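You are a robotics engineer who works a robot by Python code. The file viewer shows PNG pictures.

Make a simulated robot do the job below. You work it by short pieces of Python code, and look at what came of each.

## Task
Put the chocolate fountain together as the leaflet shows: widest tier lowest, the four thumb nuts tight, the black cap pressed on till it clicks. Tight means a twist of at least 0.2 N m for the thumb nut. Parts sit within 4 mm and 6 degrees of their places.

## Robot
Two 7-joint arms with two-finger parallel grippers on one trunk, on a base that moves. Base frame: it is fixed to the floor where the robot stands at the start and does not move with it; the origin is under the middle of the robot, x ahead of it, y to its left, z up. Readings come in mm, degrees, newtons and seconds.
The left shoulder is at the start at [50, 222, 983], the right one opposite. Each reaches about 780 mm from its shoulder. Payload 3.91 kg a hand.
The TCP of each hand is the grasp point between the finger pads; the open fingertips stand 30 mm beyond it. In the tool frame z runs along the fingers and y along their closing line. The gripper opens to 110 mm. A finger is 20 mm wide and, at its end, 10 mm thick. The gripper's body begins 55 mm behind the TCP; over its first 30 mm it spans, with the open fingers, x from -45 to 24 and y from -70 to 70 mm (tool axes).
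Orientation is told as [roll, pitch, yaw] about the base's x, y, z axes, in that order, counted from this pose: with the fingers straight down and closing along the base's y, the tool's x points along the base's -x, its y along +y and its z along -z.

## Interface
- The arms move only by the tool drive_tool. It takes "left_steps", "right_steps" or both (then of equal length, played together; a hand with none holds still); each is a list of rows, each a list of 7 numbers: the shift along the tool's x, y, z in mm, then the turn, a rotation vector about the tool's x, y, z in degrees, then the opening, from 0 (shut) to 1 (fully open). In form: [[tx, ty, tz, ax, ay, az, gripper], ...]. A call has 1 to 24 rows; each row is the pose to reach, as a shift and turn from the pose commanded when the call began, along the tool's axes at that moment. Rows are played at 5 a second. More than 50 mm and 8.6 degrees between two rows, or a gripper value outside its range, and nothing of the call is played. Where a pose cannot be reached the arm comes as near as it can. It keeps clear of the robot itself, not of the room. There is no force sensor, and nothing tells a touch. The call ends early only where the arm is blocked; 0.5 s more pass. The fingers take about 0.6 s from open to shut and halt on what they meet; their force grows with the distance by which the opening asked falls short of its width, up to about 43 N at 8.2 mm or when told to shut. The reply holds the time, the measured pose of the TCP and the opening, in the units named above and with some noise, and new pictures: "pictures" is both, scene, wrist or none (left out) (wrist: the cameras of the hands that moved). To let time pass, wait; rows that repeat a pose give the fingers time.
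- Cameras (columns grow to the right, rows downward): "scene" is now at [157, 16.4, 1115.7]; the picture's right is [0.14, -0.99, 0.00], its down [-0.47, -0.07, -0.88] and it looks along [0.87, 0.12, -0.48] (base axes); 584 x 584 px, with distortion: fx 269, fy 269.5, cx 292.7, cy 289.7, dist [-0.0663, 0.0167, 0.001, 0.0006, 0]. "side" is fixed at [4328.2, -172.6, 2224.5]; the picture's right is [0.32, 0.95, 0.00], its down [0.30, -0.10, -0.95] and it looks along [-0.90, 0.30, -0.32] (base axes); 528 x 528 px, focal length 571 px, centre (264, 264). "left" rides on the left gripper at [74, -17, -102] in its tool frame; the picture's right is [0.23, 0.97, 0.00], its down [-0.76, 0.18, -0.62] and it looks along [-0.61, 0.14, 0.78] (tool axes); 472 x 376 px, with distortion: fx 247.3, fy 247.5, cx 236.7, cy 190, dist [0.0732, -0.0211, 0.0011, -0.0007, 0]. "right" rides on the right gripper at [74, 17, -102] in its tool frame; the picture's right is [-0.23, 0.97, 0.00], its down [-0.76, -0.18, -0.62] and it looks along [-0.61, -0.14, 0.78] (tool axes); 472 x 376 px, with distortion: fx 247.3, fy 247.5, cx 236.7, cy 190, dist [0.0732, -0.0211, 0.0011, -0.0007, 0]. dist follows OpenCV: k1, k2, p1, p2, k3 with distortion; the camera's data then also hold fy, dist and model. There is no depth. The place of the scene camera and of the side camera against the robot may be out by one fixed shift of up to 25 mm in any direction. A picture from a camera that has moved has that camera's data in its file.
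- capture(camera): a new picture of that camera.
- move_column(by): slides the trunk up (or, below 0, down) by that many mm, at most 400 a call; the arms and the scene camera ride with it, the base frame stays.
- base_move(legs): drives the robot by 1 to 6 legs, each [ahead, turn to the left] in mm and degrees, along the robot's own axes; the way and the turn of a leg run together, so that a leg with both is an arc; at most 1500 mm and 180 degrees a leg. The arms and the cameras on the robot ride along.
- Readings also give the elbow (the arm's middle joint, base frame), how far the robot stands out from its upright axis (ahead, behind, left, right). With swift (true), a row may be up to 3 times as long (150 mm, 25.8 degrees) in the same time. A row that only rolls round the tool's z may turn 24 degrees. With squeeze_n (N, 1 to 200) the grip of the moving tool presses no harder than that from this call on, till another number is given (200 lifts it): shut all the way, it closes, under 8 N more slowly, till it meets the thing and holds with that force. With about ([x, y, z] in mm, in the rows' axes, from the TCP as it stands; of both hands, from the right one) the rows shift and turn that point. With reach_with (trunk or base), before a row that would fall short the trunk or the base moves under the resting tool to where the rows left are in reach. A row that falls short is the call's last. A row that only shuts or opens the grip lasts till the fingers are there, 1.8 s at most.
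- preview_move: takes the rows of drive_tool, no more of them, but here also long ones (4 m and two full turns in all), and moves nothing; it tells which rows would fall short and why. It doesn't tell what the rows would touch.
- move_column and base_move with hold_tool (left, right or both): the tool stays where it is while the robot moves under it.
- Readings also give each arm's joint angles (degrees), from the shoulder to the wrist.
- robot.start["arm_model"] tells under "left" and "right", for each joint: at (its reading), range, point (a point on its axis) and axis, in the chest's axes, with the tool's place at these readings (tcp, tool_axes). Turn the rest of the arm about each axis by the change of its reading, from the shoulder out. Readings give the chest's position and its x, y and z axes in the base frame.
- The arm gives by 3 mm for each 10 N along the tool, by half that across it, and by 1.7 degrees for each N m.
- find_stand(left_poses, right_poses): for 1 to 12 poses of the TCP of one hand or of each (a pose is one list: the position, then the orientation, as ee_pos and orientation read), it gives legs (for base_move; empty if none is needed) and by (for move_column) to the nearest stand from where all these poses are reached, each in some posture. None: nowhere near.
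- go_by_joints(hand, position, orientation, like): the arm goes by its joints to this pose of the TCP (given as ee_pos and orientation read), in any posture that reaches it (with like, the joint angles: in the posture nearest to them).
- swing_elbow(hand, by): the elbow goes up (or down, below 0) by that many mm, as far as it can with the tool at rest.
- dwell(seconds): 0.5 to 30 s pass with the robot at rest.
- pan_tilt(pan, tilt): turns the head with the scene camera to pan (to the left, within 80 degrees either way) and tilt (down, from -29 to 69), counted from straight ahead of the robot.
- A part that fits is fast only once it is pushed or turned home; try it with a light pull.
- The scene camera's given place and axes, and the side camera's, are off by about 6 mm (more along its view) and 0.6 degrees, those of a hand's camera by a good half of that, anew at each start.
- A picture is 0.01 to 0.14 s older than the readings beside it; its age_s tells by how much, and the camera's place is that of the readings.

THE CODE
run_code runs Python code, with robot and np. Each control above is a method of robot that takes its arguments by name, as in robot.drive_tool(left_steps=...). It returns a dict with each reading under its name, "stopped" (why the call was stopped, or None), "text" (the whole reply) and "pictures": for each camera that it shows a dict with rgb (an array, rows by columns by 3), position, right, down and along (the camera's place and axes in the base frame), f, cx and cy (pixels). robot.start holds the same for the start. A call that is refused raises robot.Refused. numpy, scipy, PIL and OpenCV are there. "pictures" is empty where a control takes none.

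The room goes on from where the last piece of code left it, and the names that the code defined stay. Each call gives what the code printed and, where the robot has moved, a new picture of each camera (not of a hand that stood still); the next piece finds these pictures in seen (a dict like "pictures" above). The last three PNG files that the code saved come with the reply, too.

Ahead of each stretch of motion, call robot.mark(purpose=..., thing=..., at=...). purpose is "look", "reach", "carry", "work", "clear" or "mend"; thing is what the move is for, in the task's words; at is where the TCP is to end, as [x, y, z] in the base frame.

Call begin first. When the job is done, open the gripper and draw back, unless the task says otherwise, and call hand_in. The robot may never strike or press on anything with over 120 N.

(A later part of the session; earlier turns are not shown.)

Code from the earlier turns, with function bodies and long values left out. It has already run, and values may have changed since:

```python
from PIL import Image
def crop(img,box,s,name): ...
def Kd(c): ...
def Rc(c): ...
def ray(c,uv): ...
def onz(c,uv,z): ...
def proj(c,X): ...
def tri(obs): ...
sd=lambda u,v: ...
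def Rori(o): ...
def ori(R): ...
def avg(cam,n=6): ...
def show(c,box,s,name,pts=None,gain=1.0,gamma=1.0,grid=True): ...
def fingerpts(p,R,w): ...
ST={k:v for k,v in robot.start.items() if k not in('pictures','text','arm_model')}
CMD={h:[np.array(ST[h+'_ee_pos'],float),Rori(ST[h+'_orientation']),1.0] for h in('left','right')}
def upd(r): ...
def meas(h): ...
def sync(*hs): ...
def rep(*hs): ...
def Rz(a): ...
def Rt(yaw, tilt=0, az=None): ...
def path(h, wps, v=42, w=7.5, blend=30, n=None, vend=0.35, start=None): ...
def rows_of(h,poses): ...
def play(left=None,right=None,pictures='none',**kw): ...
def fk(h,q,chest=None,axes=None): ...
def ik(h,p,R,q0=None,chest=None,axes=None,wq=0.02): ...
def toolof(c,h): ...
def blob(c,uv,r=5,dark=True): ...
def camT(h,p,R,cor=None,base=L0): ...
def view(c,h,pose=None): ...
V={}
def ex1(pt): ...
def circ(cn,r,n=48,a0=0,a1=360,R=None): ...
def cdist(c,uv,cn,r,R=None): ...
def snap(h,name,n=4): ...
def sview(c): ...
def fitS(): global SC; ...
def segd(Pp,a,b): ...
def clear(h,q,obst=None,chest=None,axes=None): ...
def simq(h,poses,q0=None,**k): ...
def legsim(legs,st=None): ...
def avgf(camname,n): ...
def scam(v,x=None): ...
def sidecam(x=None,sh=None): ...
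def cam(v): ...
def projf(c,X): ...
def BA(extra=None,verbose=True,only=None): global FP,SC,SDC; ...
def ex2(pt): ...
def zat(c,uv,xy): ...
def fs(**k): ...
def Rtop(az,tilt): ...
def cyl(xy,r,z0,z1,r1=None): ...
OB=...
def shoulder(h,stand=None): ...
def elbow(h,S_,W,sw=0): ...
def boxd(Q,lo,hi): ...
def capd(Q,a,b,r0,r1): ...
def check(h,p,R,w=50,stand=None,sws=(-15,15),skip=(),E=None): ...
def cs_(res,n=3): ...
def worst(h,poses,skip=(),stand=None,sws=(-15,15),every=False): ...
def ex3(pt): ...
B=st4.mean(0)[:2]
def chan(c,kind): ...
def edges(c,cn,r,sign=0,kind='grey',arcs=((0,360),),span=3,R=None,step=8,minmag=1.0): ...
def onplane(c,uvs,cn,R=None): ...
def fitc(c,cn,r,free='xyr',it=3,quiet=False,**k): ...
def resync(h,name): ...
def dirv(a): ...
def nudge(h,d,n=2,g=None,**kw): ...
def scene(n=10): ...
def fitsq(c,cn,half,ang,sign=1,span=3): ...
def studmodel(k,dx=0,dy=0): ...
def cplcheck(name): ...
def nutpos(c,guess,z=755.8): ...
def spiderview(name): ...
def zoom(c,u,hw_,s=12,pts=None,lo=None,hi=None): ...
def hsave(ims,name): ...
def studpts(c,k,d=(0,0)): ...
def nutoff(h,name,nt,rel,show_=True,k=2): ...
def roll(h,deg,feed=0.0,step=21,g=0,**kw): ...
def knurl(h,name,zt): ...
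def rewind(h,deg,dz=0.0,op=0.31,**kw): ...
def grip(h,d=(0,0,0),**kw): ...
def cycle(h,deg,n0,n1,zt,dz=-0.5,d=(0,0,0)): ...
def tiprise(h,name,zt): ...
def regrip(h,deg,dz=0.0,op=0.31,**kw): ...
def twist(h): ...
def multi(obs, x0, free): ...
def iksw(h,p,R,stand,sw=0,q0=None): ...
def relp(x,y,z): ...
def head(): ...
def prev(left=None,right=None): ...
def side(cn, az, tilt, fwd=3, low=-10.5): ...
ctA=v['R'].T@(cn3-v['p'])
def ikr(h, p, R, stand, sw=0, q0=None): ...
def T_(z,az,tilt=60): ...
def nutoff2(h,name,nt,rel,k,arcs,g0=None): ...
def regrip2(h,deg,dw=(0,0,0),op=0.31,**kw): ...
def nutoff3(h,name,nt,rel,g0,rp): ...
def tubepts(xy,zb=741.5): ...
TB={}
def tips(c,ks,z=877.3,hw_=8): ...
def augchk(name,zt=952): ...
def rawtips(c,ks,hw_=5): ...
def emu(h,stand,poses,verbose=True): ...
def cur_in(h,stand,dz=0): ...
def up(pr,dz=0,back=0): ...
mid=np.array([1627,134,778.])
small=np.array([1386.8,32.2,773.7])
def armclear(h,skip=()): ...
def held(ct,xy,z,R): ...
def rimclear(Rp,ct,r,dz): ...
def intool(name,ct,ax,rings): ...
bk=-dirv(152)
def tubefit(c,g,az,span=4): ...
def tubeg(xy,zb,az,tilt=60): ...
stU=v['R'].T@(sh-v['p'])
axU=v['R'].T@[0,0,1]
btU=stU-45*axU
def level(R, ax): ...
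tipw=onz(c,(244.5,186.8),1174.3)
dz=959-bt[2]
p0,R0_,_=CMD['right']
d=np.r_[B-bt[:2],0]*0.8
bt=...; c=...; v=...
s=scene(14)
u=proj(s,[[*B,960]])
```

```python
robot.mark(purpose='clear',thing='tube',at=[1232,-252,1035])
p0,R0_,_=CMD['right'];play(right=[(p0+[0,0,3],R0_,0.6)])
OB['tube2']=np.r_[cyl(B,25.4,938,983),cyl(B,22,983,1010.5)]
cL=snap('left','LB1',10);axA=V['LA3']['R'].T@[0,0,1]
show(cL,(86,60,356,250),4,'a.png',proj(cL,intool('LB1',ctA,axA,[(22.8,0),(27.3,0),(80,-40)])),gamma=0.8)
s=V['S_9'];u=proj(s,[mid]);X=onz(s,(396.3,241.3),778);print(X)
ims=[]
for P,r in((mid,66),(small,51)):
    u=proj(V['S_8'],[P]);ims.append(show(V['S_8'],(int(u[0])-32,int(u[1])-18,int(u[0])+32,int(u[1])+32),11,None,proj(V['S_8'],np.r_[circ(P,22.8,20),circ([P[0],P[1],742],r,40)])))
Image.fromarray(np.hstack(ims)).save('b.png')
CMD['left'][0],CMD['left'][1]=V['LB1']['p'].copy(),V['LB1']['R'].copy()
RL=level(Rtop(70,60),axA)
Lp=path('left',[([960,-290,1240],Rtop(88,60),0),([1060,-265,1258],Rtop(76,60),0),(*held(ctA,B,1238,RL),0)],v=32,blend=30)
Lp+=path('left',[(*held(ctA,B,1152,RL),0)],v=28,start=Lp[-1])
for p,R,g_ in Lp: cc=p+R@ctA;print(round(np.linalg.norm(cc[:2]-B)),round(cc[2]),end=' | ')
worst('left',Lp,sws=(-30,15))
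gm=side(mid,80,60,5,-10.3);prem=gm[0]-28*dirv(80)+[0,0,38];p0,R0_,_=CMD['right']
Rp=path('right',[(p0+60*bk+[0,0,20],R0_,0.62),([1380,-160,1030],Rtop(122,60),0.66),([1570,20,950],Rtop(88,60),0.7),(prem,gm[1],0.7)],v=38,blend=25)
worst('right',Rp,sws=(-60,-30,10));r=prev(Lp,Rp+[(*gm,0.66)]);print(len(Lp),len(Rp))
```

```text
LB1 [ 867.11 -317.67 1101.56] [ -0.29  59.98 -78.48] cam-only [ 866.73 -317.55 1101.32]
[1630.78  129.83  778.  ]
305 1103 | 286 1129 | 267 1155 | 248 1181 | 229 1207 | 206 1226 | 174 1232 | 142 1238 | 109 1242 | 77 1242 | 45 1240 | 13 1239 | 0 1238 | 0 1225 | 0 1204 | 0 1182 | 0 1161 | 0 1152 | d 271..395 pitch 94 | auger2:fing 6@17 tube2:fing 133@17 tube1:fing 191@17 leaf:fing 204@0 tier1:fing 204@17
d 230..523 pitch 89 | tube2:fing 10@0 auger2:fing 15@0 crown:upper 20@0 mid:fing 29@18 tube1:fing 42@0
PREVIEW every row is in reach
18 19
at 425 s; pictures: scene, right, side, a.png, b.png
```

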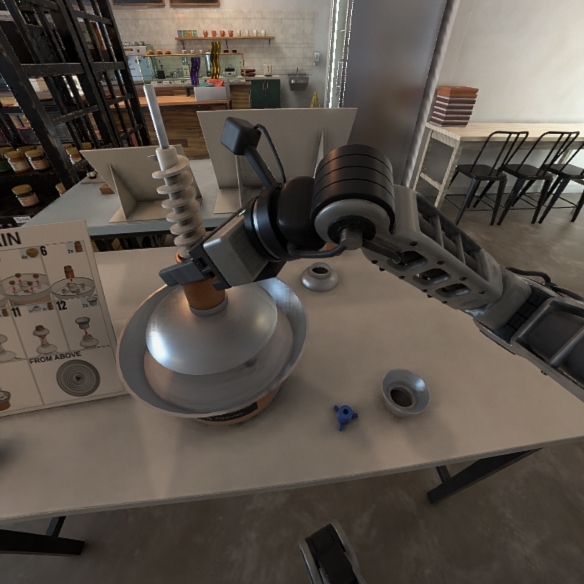

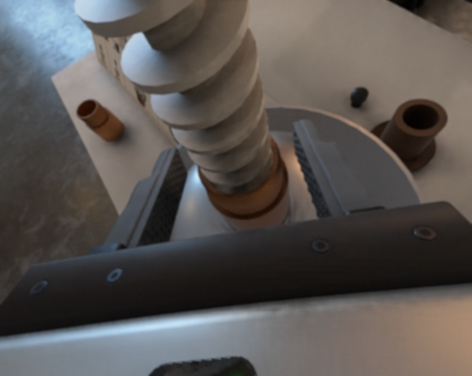

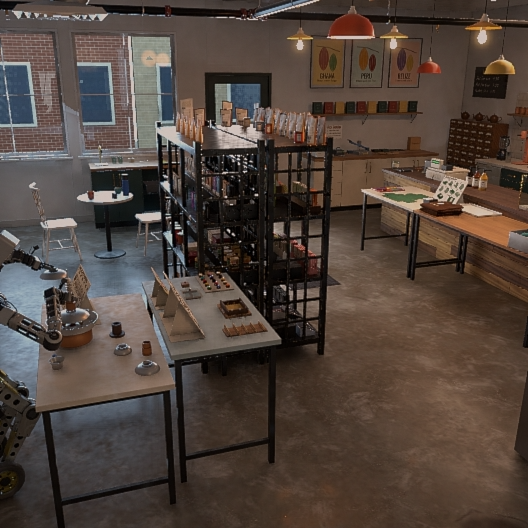

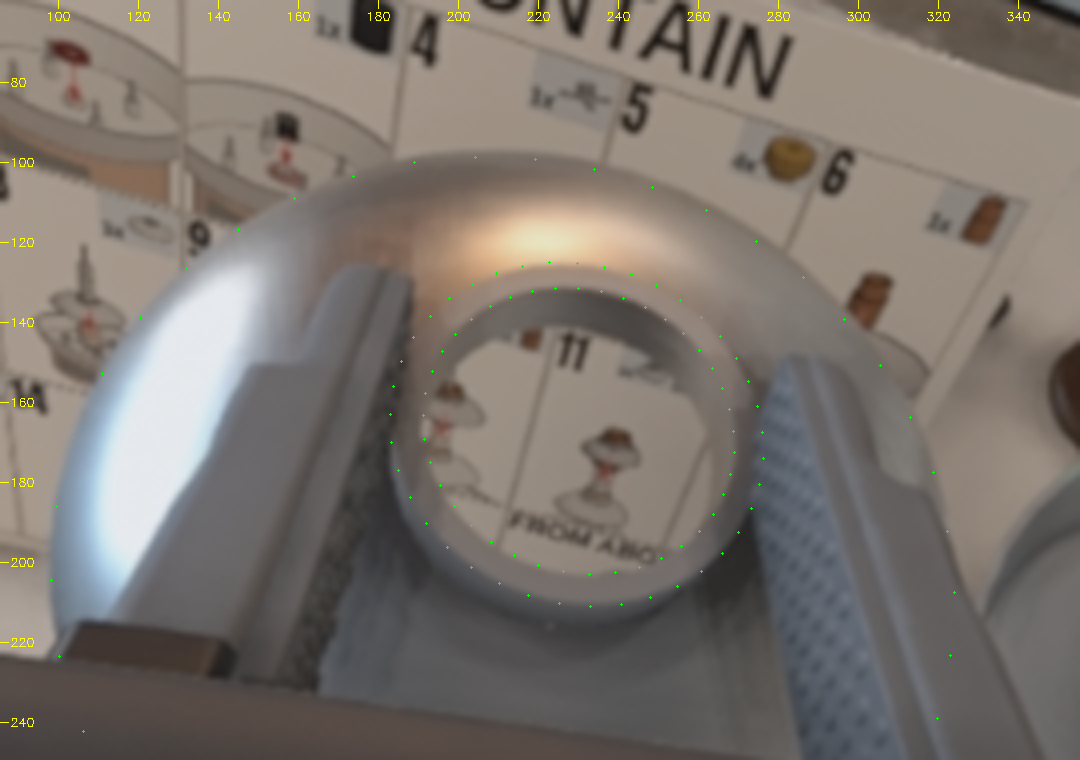

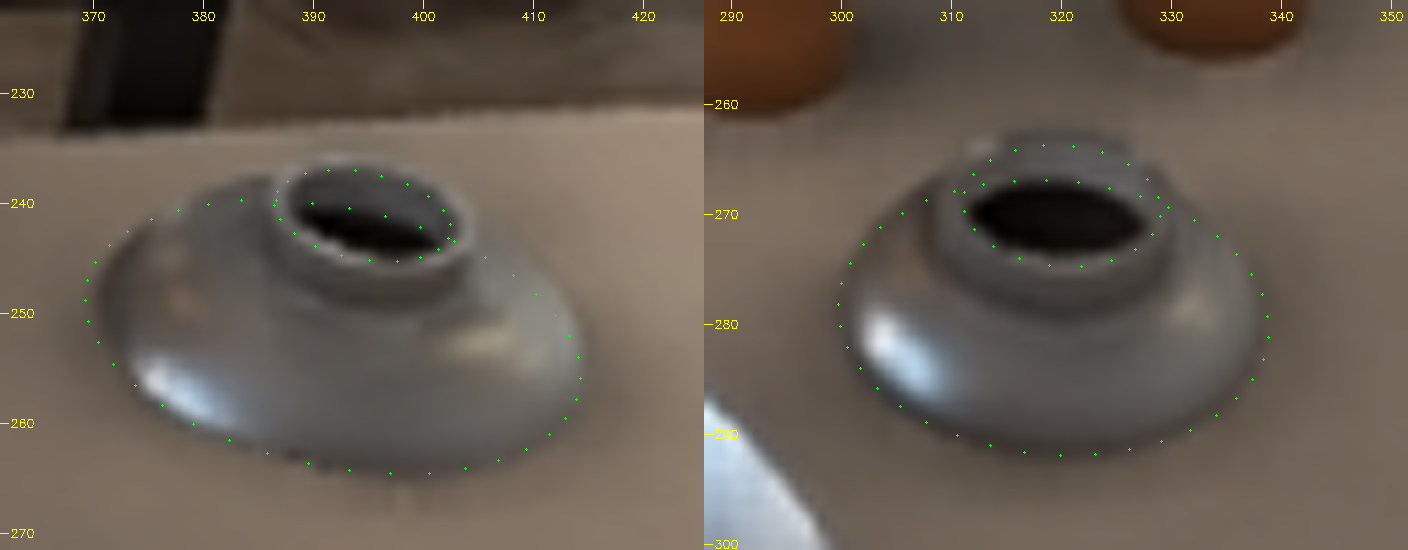

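```python
robot.mark(purpose='carry',thing='second tier',at=[1163,-234,1009])
play(Lp,Rp);rep();armclear('right');armclear('left')
c=snap('left','LB2',12);v=V['LB2'];cc=v['p']+v['R']@ctA;print('collar',cc,v['R']@axA)
show(c,(156,90,306,240),6,'a.png',proj(c,np.r_[intool('LB2',ctA,axA,[(22.8,0),(27.3,0)]),circ([*B,1174.3],3.7,10),circ([*B,1126.5],8,14)]),gamma=0.8)
cr=snap('right','RM1',8)
cn,r_,E=fitc(cr,mid,22.8,sign=1,span=6,free='xy');cnM,r_,E=fitc(cr,cn,22.8,sign=1,span=3,free='xyz')
show(cr,(146,60,346,240),4,'b.png',proj(cr,np.r_[circ(cnM,22.8,40),circ(cnM,27.3,40),circ([cnM[0],cnM[1],742],65,60)]),gamma=0.8);
```

```text
left pos [1162.6, -235.2, 1166.2] ori [0.1, 59.8, -109.8] w 52.0 | cmd [1163.44 -234.48 1166.67] [   0.11   60.04 -109.9 ] 
    q [110.8, 27.8, -77.4, 115.5, 66.7, -66.7, -119.6] elb [841.6, -480.7, 1198.7]
right pos [1619.5, 89.8, 830.8] ori [-0.3, 59.9, -100.0] w 76.9 | cmd [1619.36   90.69  829.36] [   0.   60. -100.] 
    q [33.4, 49.3, -21.8, 62.5, -158.4, 35.2, 36.5] elb [1631.5, -361.6, 940.4]
t 429.6 base [1258.6, -665.2, 108.1] chest [1262.3, -663.9, 1097.0] out [654.0, 293.0, 405.0, 631.0]
elbow [1631.5 -361.6  940.4] d522 pitch32 mid:fing 30 table 78 tubeB:fing 99 small:body 132 forearm-table 133
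elbow [ 841.6 -480.7 1198.7] d346 pitch65 auger2:fing 18 tube2:fing 132 tube1:fing 190 tier1:fing 203 forearm-table 398
LB2 [1162.99 -234.49 1166.8 ] [  -0.     59.85 -109.89] cam-only [1163.38 -233.77 1167.41]
collar [1168.71 -218.19 1152.08] [0. 0. 1.]
RM1 [1620.1    89.94  830.47] [ -0.33  59.94 -99.99] cam-only [1620.69   90.07  830.15]
circle [1630.17  133.39  778.  ] r 22.80 n 43 rms 1.49
circle [1630.18  133.61  777.66] r 22.80 n 44 rms 0.43
at 430 s; pictures: scene, right, left, side, a.png, b.png
```

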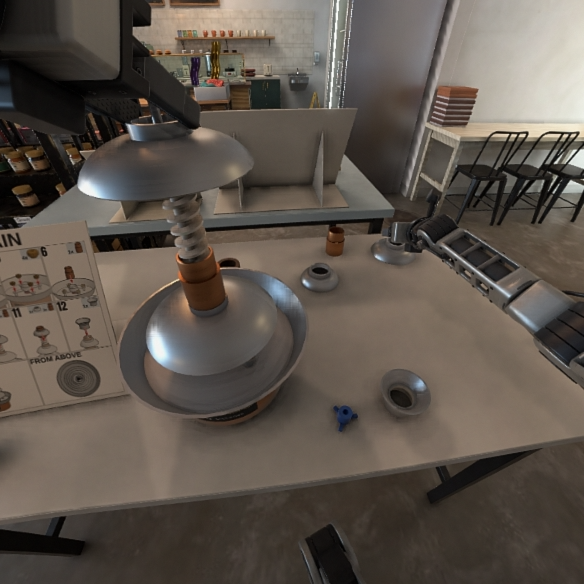

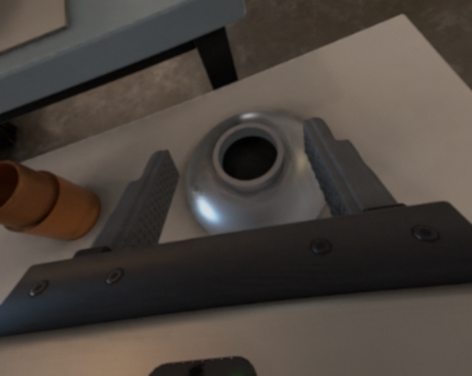

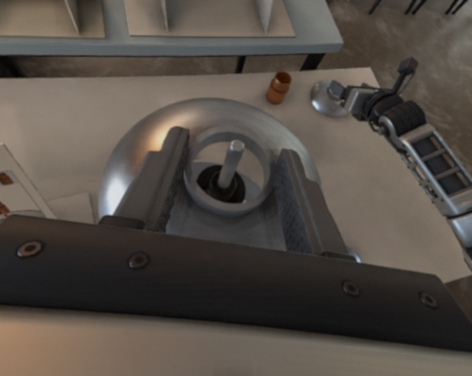

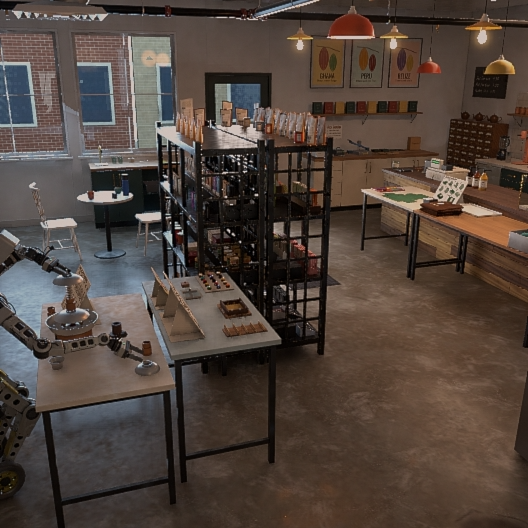

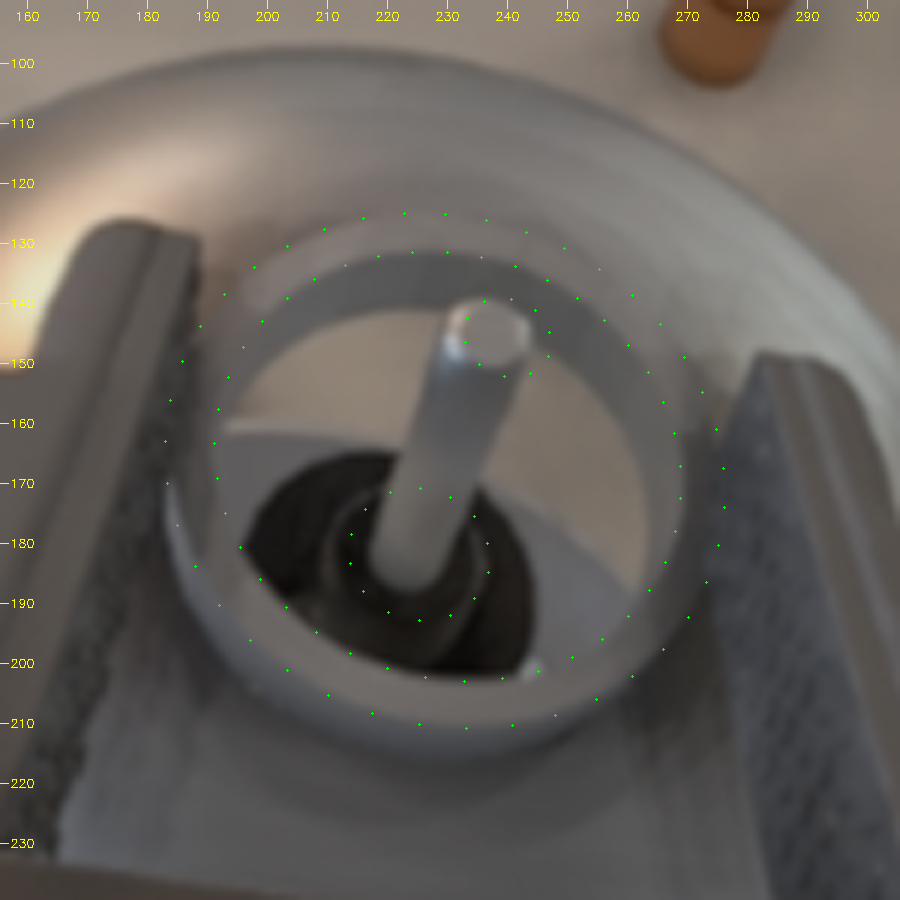

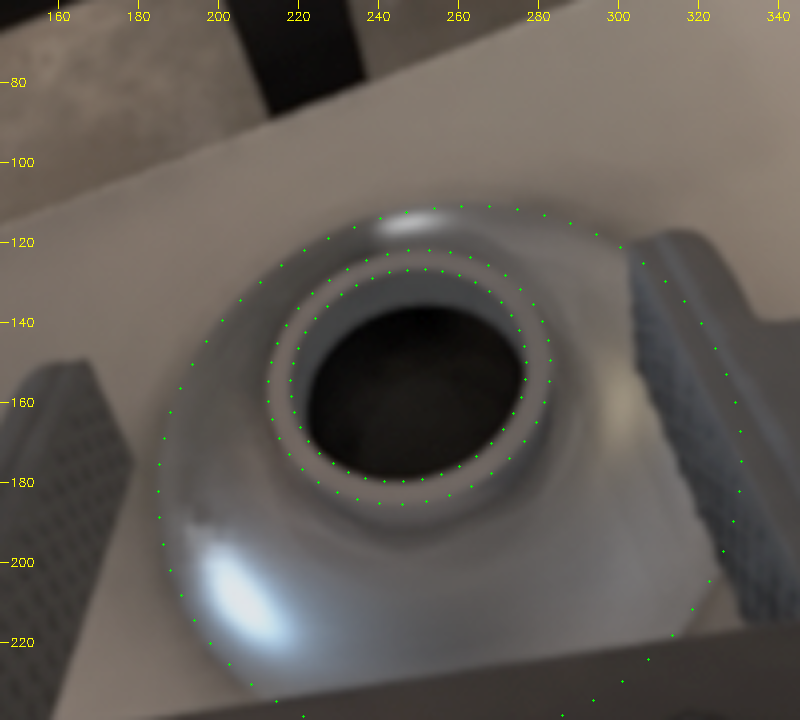

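```python
p0,R0_,_=CMD['left'];dz=1027.5-cc[2]
Lp=path('left',[(p0+[-0.2,0.2,dz],R0_,0)],v=22,blend=0)
resync('right','RM1');mid=np.array([1630.2,133.6,777.8]);gm=side(mid,80,60,5,-10.3)
Rp=path('right',[(gm[0]-10*dirv(80)+[0,0,9],gm[1],0.68),(*gm,0.66)],v=18,blend=10)
r=prev(Lp,Rp);assert 'every row' in r['text']
play(Lp,Rp);armclear('left');armclear('right',('mid',))
c=snap('left','LB3',12);v=V['LB3'];cc=v['p']+v['R']@ctA;print('collar',cc,v['R']@axA)
show(c,(176,120,296,230),8,'a.png',proj(c,np.r_[intool('LB3',ctA,axA,[(22.8,0),(27.3,0)]),circ([*B,1010.5],20.5,30)]),gamma=0.7,gain=1.2)
cr=snap('right','RM2',8);vr=V['RM2']
cn,r_,E=fitc(cr,mid,22.8,sign=1,span=4,free='xy');cnM,r_,E=fitc(cr,cn,22.8,sign=1,span=2,free='xyz')
curM=vr['R'].T@(cnM-vr['p']);wantM=gm[1].T@(mid-gm[0]);print('mid collar in tool',curM,'wanted',wantM)
s=scene(14);u=proj(s,[[*B,1000]]);show(s,(u[0]-75,u[1]-50,u[0]+75,u[1]+75),7,'b.png',proj(s,np.r_[intool('LB3',ctA,axA,[(27.3,0),(80,-40)]),circ([*B,938],27.3,30)]));
```

```text
PREVIEW every row is in reach
elbow [ 834.5 -468.4 1129.2] d310 pitch60 auger2:fing 8 tube2:fing 8 tube1:fing 65 tier1:fing 78 forearm-table 327
elbow [1588.1 -326.8  940.5] d562 pitch21 table 38 tubeB:body 95 crown:upper 108 small:body 123 forearm-table 97
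LB3 [1164.25 -232.35 1040.94] [   0.12   59.87 -109.82] cam-only [1164.99 -231.51 1040.98]
collar [1170.   -216.06 1026.22] [0. 0. 1.]
RM2 [1626.65  117.7   791.2 ] [  0.59  59.9  -99.74] cam-only [1626.6   118.21  791.71]
circle [1630.24  131.99  777.8 ] r 22.80 n 43 rms 0.43
circle [1630.24  131.45  778.76] r 22.80 n 45 rms 0.13
mid collar in tool [-3.67  1.03 18.5 ] wanted [-3.58 -0.   20.52]
at 432 s; pictures: scene, right, left, side, a.png, b.png
```

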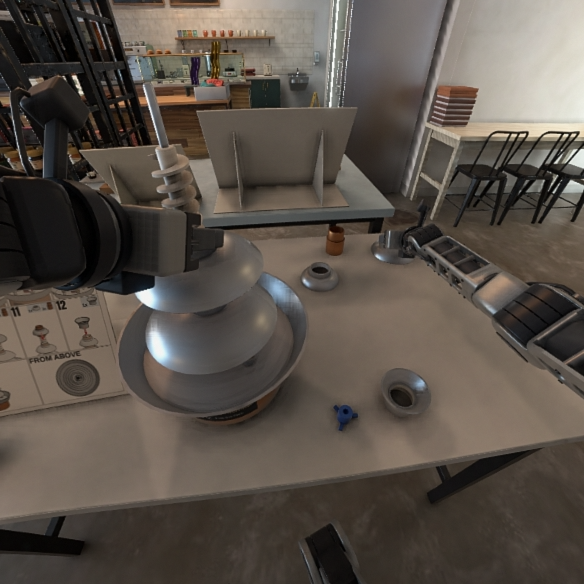

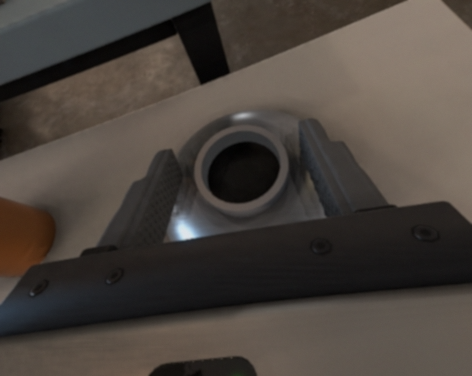

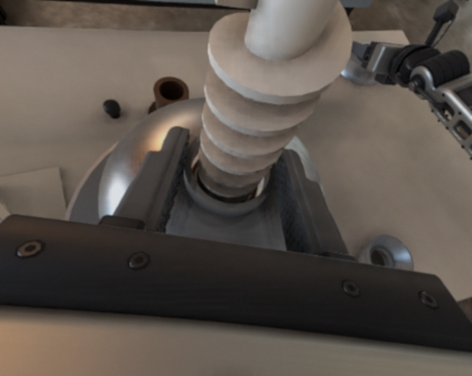

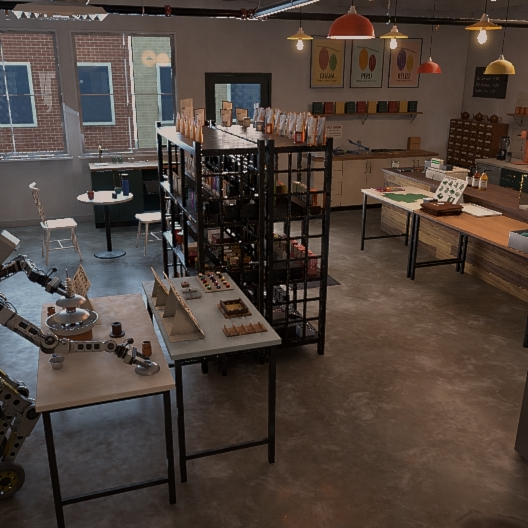

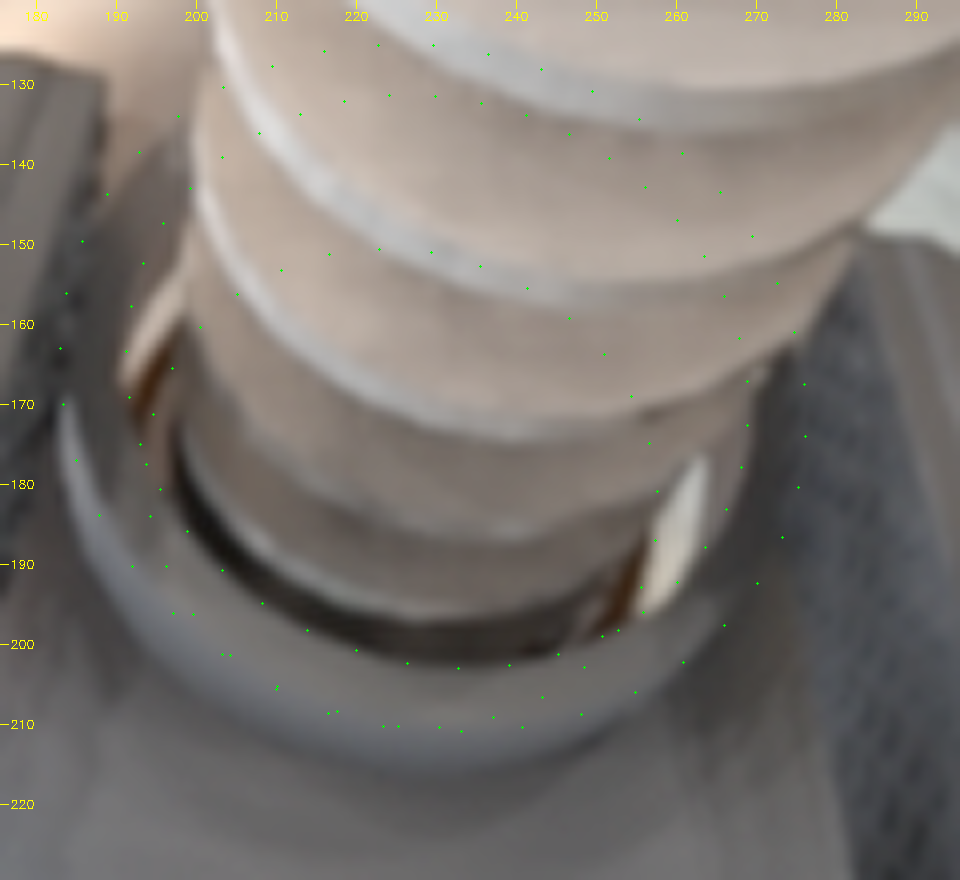

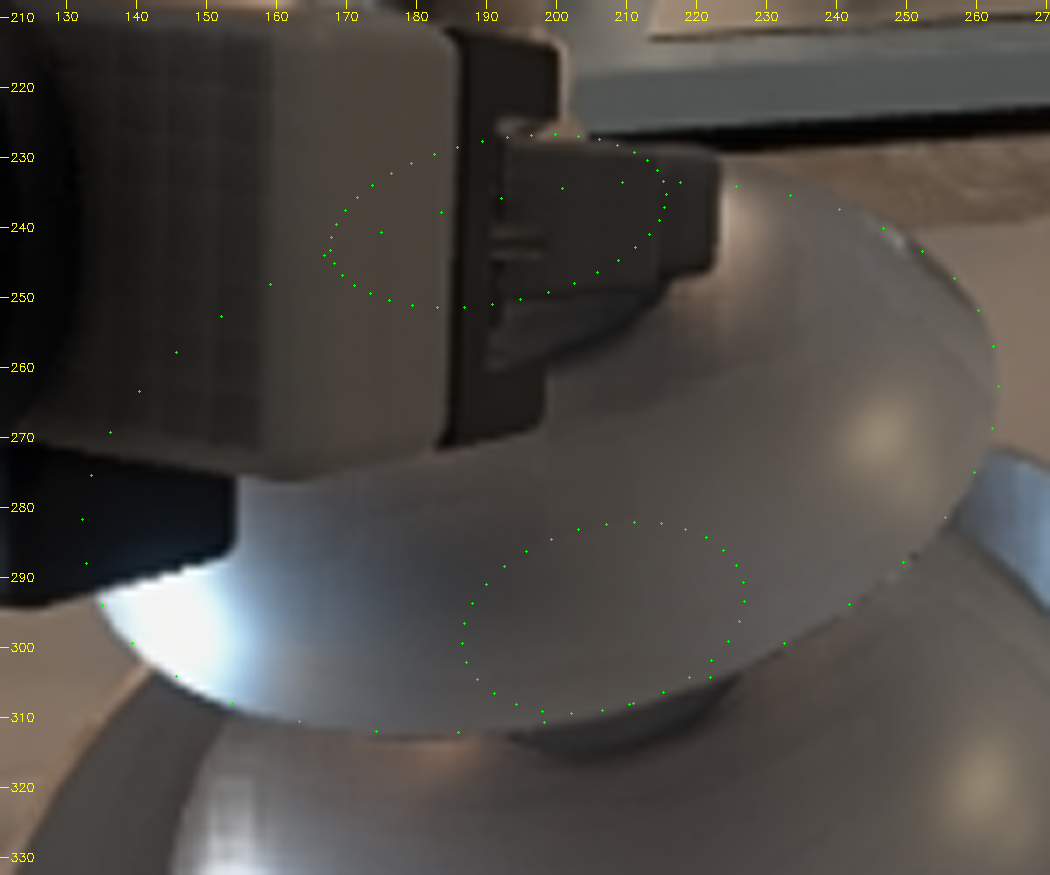

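```python
p0,R0_,_=CMD['left'];d=np.array([-1.3,-1.6,0])
Lp=[(p0+d+[0,0,-z],R0_,0) for z in(1,3,6,10,14)]
pr,Rr,_=CMD['right'];Rp=[(pr+Rr@[0,0.9,-0.8],Rr,0)]
play(Lp,Rp);print(ST['right_width'])
c=snap('left','LB4',12);v=V['LB4'];cc=v['p']+v['R']@ctA;print('collar',cc,v['R']@axA,'lag',v['p'][2]-CMD['left'][0][2])
show(c,(176,120,296,230),8,'a.png',proj(c,np.r_[intool('LB4',ctA,axA,[(22.8,0),(27.3,0)]),circ([*B,1010.5],20.5,30)]),gamma=0.7,gain=1.2)
cr=snap('right','RM3',8);vr=V['RM3']
cn=fitc(cr,cnM,22.8,sign=1,span=4,free='xy',arcs=((20,140),(200,320)))[0];cnM=fitc(cr,cn,22.8,sign=1,span=2,free='xyz',arcs=((20,140),(200,320)))[0]
ctM=vr['R'].T@(cnM-vr['p']);axM=vr['R'].T@[0,0,1];print('mid collar in tool',ctM)
show(cr,(146,80,346,240),4,'b.png',proj(cr,intool('RM3',ctM,axM,[(22.8,0),(27.3,0),(65,-36.5)])),gamma=0.8);
```

```text
52.3
LB4 [1162.08 -234.69 1028.63] [   0.08   59.94 -109.87] cam-only [1161.56 -234.08 1028.87]
collar [1167.84 -218.38 1013.93] [0. 0. 1.] lag 0.5432505114099513
RM3 [1626.81  117.68  791.61] [  0.55  60.21 -99.8 ] cam-only [1626.81  118.57  792.02]
circle [1629.44  131.31  778.76] r 22.80 n 30 rms 0.23
circle [1629.42  131.37  778.63] r 22.80 n 29 rms 0.05
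mid collar in tool [-4.34  0.07 18.54]
at 433 s; pictures: scene, right, left, side, a.png, b.png
```

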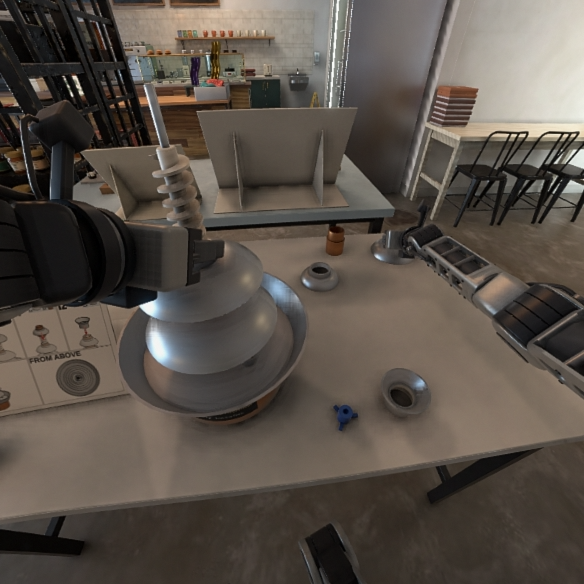

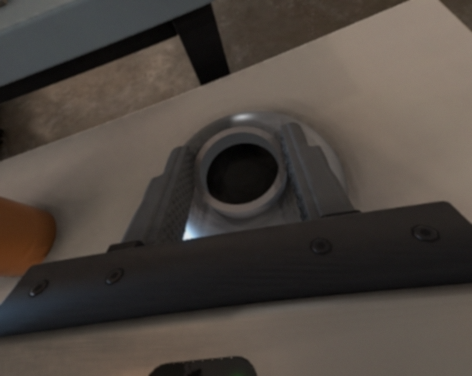

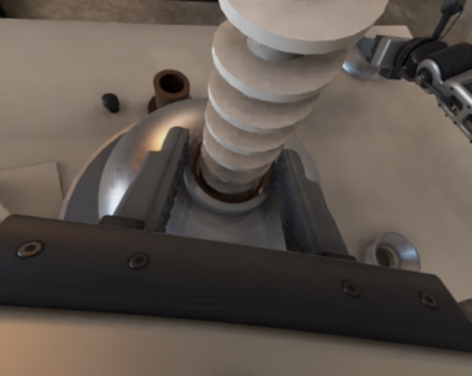

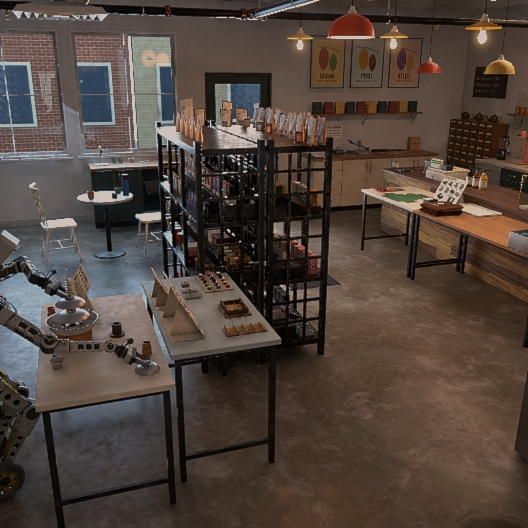

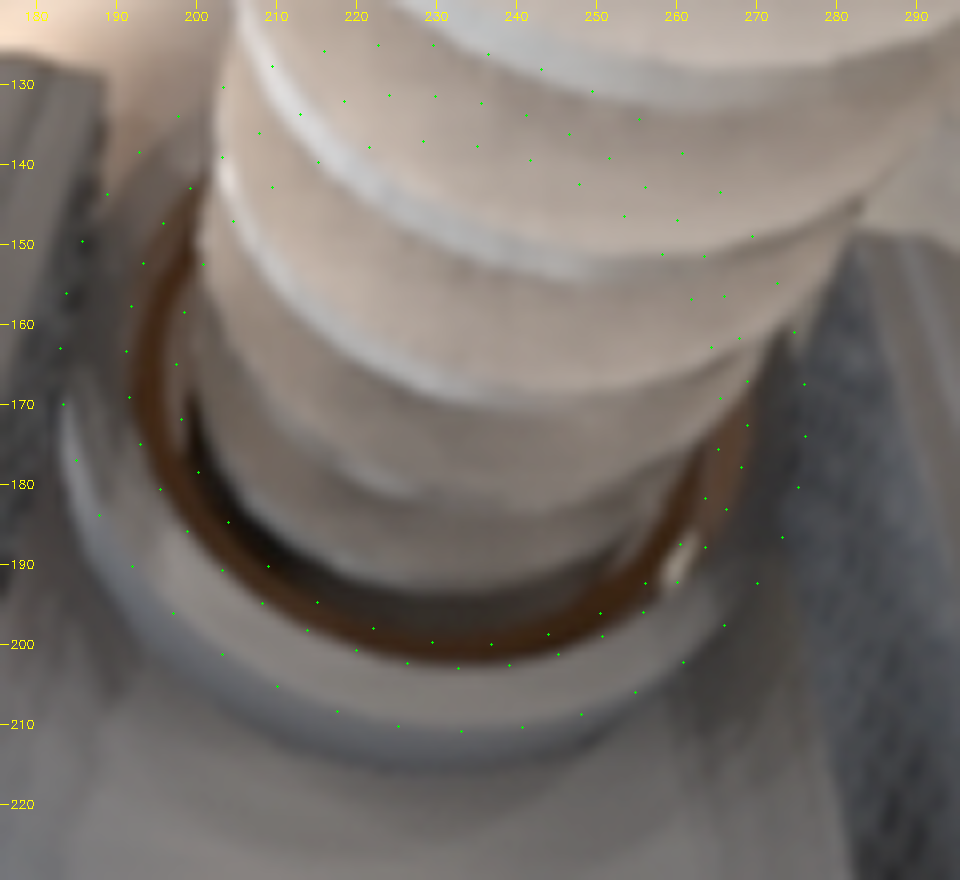

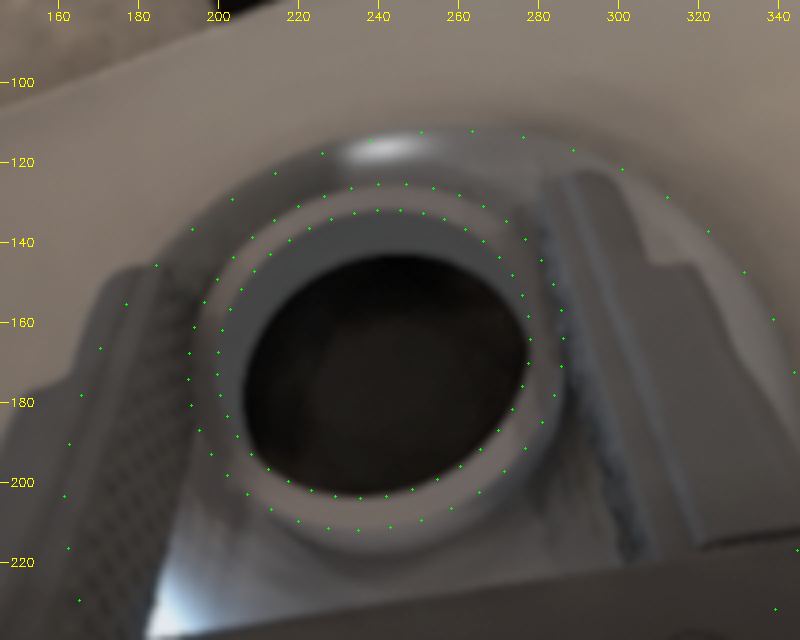

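```python
p0,R0_,_=CMD['left'];Lp=[(p0+[0.4,0.2,-z],R0_,0) for z in(6,13,18,20.5)]
pr,Rr,_=CMD['right'];Rp=path('right',[(pr+[-3,-15,55],Rr,0)],v=22)
del OB['mid'];play(Lp,Rp)
c=snap('left','LB5',10);v=V['LB5'];cc=v['p']+v['R']@ctA;print('collar',cc,v['R']@axA,'lag',v['p'][2]-CMD['left'][0][2])
im1=show(c,(146,80,346,240),4,None,proj(c,np.r_[intool('LB5',ctA,axA,[(22.8,0),(27.3,0),(80,-40)])]),gamma=0.7,gain=1.2)
cr=snap('right','RM4',8);im2=show(cr,(146,80,346,240),4,None,proj(cr,intool('RM4',ctM,axM,[(22.8,0),(27.3,0),(65,-36.5)])),gamma=0.8)
Image.fromarray(np.hstack([im1,im2])).save('a.png')
OB['tier2']=np.r_[cyl(B,80,955,972,62),cyl(B,62,972,983,28),cyl(B,27.3,983,995)]
p0,R0_,_=CMD['left'];st_=(p0+[0,0,1.5],R0_,0.66);gR=tubeg(TB['tubeR'],741.5,120);preR=gR[0]-28*dirv(120)+[0,0,42]
Lp=path('left',[(p0-58*dirv(70)+[0,0,24],R0_,0.66),([1000,-290,1020],Rtop(92,60),0.66),([850,-345,920],Rtop(117,60),0.62),(preR,gR[1],0.62)],v=38,blend=25,start=st_)
worst('left',Lp,sws=(-60,-30,15))
pr,Rr,_=CMD['right'];RM=level(Rtop(152,60),axM)
Rp=path('right',[([1560,20,1000],Rtop(100,60),0),([1450,-120,1180],Rtop(125,60),0)],v=34,blend=25)
worst('right',Rp,sws=(-60,-30,15));r=prev(Lp+[(*gR,0.56)],Rp);print(len(Lp),len(Rp))
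```

```text
LB5 [1163.91 -235.05 1012.09] [   0.05   60.35 -109.75] cam-only [1164.82 -234.2  1012.39]
collar [1169.66 -218.63  997.52] [-0.   -0.01  1.  ] lag 4.502821751075089
RM4 [1624.1   102.48  844.82] [  0.48  60.05 -99.78] cam-only [1623.79  102.06  844.13]
d 221..283 pitch 98 | tier2:fing 12@0 tube2:fing 15@0 auger2:fing 20@0 tubeR:fing 24@13 tube1:fing 44@0
d 354..514 pitch 96 | crown:upper 84@0 table 111@0 tubeB:fing 130@0 small:body 147@0 blue:upper 187@0
PREVIEW every row is in reach
14 14
at 434 s; pictures: scene, right, left, side, a.png
```

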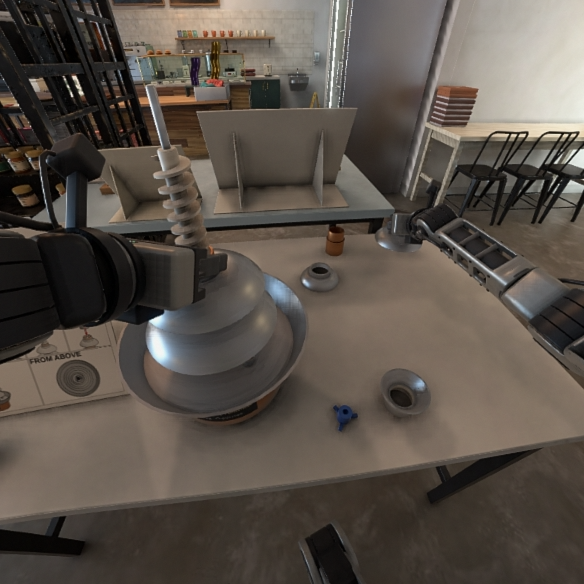

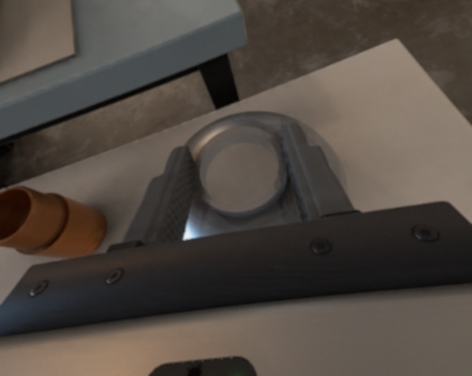

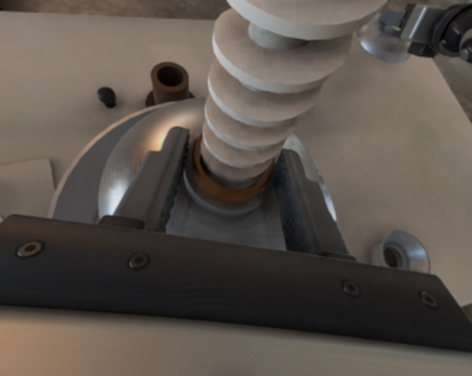

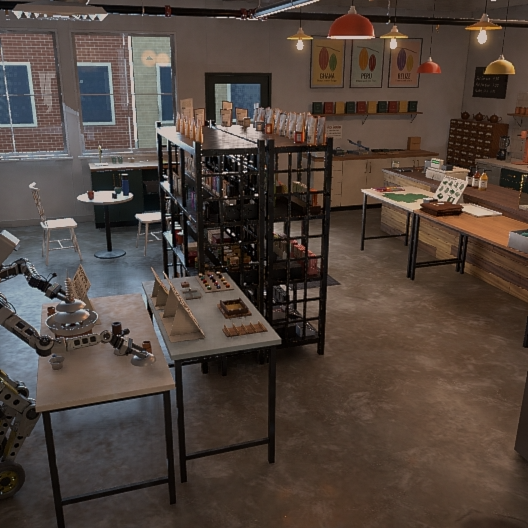

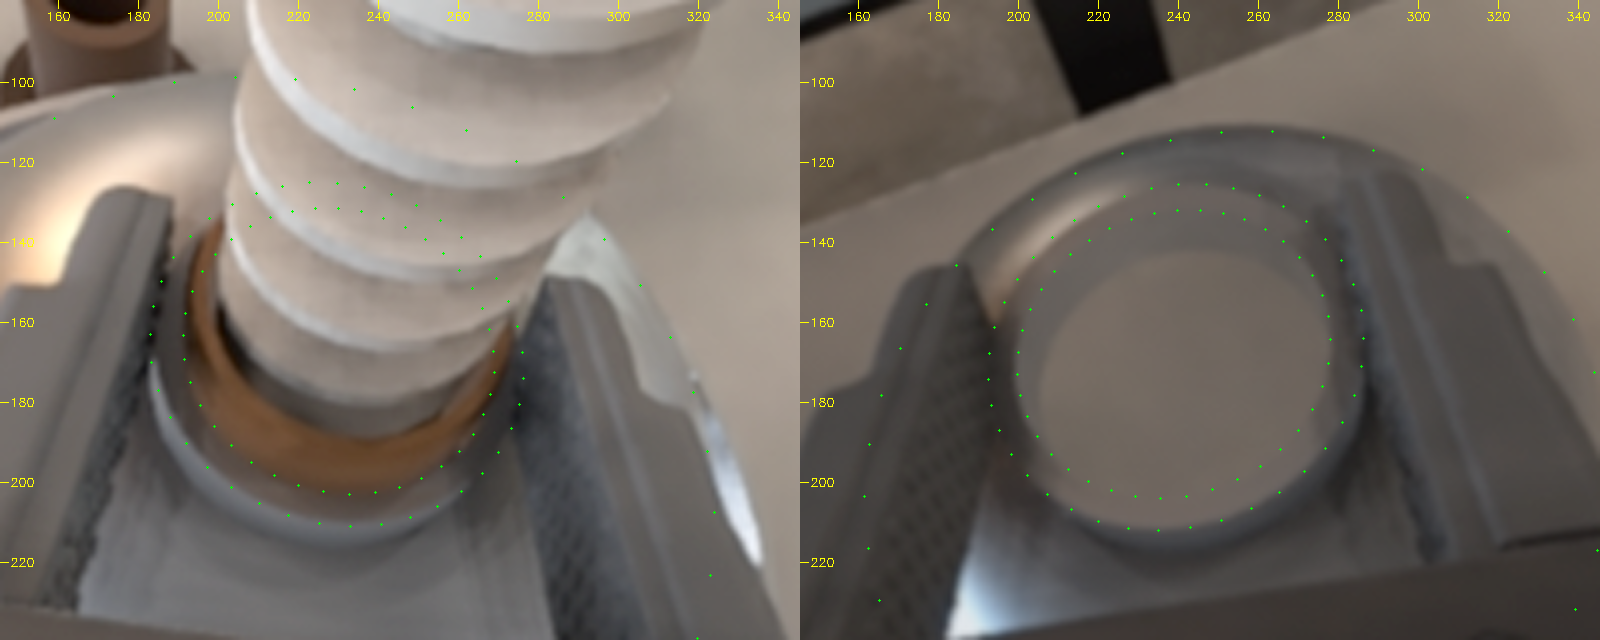

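```python
robot.mark(purpose='clear',thing='second tier',at=[1143,-289,1032])
play(left=[(p0+[0,0,3.5],R0_,0.66)])
Lp=path('left',[(p0-58*dirv(70)+[0,0,26],R0_,0.66),([1000,-290,1020],Rtop(92,60),0.66),([850,-345,920],Rtop(117,60),0.62),(preR,gR[1],0.62)],v=38,blend=25)
robot.mark(purpose='reach',thing='tube',at=[float(x) for x in gR[0].round()])
play(Lp,Rp);rep();armclear('left');armclear('right')
c=snap('left','LR1',10);v=V['LR1'];sh,tp=tubefit(c,TB['tubeR'],120,6)
show(c,(146,70,316,240),5,'a.png',proj(c,np.r_[circ([*sh[:2],813.8],19.5,30),circ(sh,25.4,30),circ([*sh[:2],741.5],25.4,30)]),gamma=0.7)
s=scene(14);V['S_10']=s;u=proj(s,[[*B,1030]]);show(s,(u[0]-90,u[1]-170,u[0]+100,u[1]+140),3.5,'b.png',proj(s,np.r_[circ([*B,996.5],27.3,30),circ([*B,956.5],80,50),circ([*B,896],94,50),circ([*B,1011],20.5,20),[[*B,1174.3],[*B,1126.5]]]));
```

```text
left pos [802.6, -376.8, 853.5] ori [0.4, 60.0, -59.9] w 68.3 | cmd [ 804.28 -376.94  855.16] [  0.  60. -60.] 
    q [67.3, 85.1, -103.1, 133.5, -5.9, -58.5, -78.9] elb [743.6, -739.1, 1073.1]
right pos [1443.5, -122.0, 1178.4] ori [0.4, 59.8, -54.9] w 52.6 | cmd [1450. -120. 1180.] [ -0.  60. -55.] 
    q [59.2, 72.8, -13.9, 114.8, -98.5, 79.0, 17.4] elb [1699.5, -374.7, 1063.6]
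t 438.3 base [1258.6, -665.2, 108.1] chest [1261.9, -662.8, 1094.3] out [498.0, 293.0, 580.0, 575.0]
elbow [ 743.6 -739.1 1073.1] d267 pitch55 tubeR:fing 22 table 101 leaf:fing 108 bowl:body 181 forearm-table 188
elbow [1699.5 -374.7 1063.6] d349 pitch79 auger2:fing 232 crown:upper 258 tier2:fing 261 tube2:fing 269 forearm-table 257
LR1 [ 802.64 -376.23  854.84] [  0.4   60.   -59.93] cam-only [ 802.69 -375.67  856.18]
circle [ 786.57 -343.96  786.5 ] r 25.40 n 26 rms 0.12
circle [ 785.76 -343.12  812.  ] r 19.70 n 56 rms 0.66
at 438 s; pictures: scene, right, left, side, a.png, b.png
```

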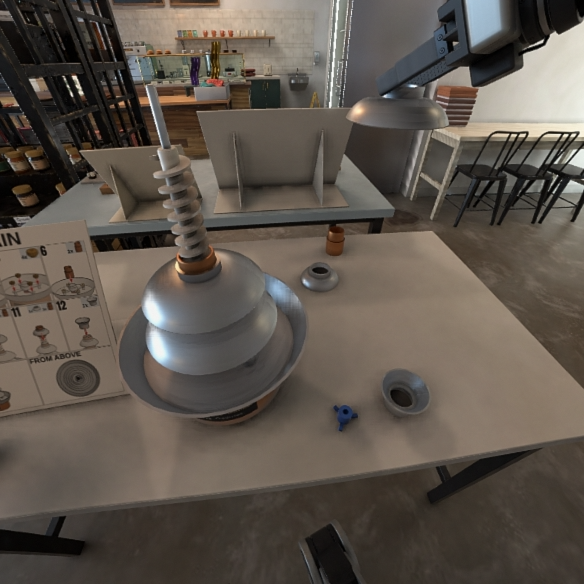

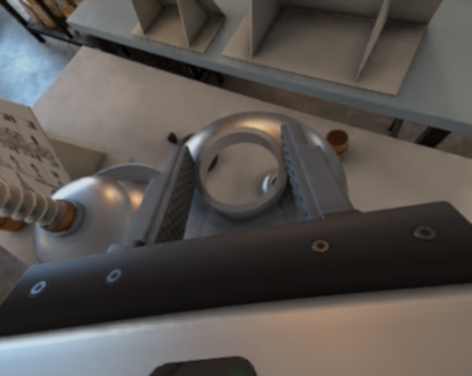

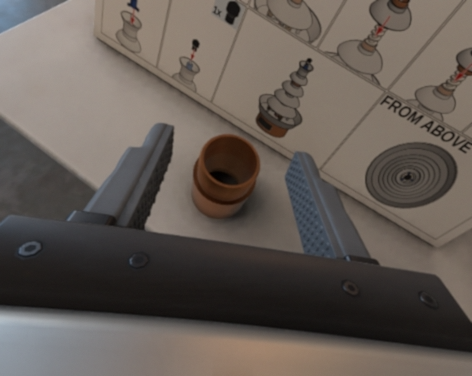

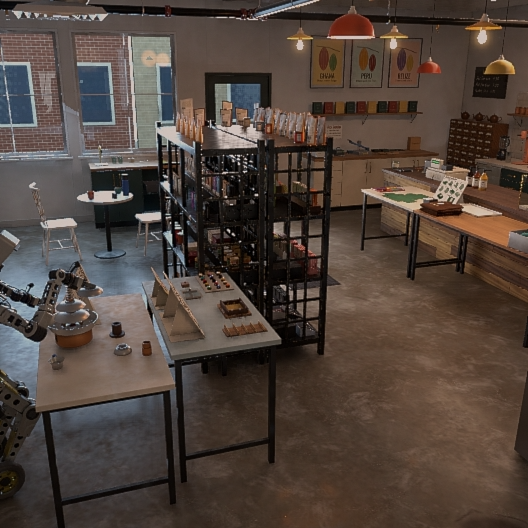

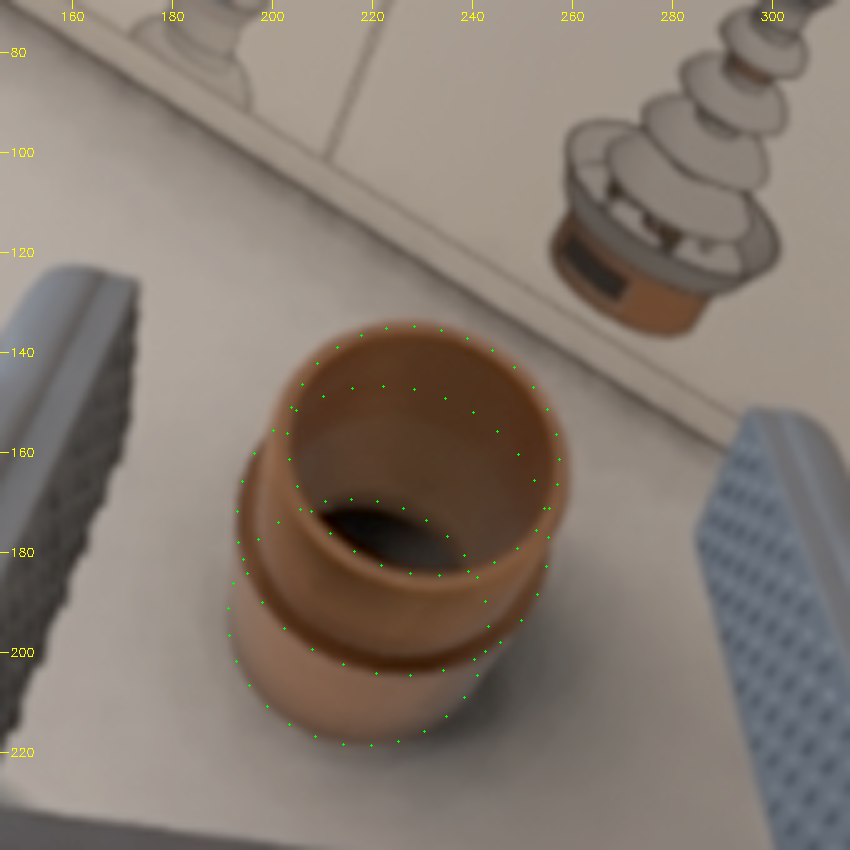

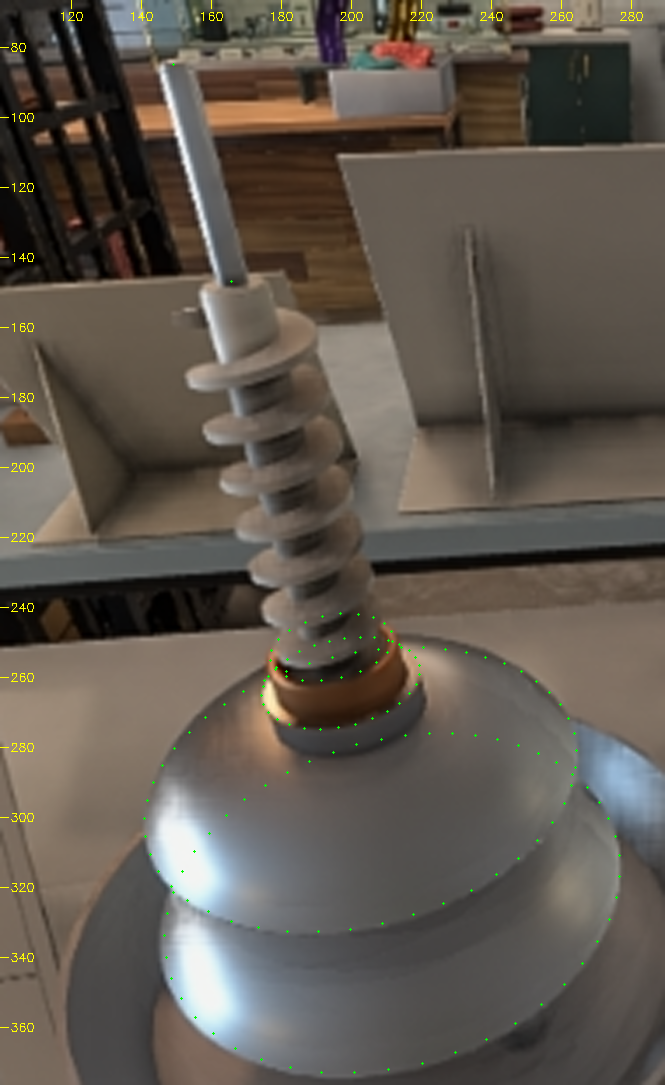

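```python
cl=snap('left','LR1',24);show(cl,(100,0,260,100),9,'b.png',gamma=0.8);show(cl,(240,40,472,220),6,'c.png',gamma=0.8)
X=sh.copy();gR=tubeg(X,741.5,120);resync('left','LR1')
Lp=path('left',[(gR[0]-10*dirv(120)+[0,0,9],gR[1],0.58),(*gR,0.56)],v=24,blend=10);r=prev(left=Lp);assert 'every row' in r['text']
play(left=Lp);armclear('left',('tubeR',))
c=snap('left','LR2',10);v=V['LR2'];sh,tp=tubefit(c,X,120,5)
cur=v['R'].T@(sh-v['p']);want=gR[1].T@(np.array([X[0],X[1],786.5])-gR[0]);print('shoulder in tool',cur,'wanted',want)
show(c,(146,90,316,240),5,'a.png',proj(c,np.r_[circ([*sh[:2],813.8],19.5,30),circ(sh,25.4,30)]),gamma=0.7);
```

```text
LR1 [ 802.64 -376.23  854.84] [  0.4   60.   -59.93] cam-only [ 802.69 -375.67  856.18]
PREVIEW every row is in reach
elbow [ 739.5 -703.6 1057.8] d309 pitch54 table 61 leaf:fing 71 bowl:body 177 tier1:body 230 forearm-table 143
LR2 [ 793.92 -356.27  812.78] [ -0.37  59.7  -60.27] cam-only [ 794.35 -355.63  812.76]
circle [ 786.73 -344.2   786.5 ] r 25.40 n 26 rms 0.11
circle [ 786.03 -343.54  812.  ] r 19.70 n 56 rms 0.56
shoulder in tool [-15.6   -0.1   25.39] wanted [-17.1    0.    23.71]
at 439 s; pictures: scene, left, side, b.png, c.png, a.png
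```

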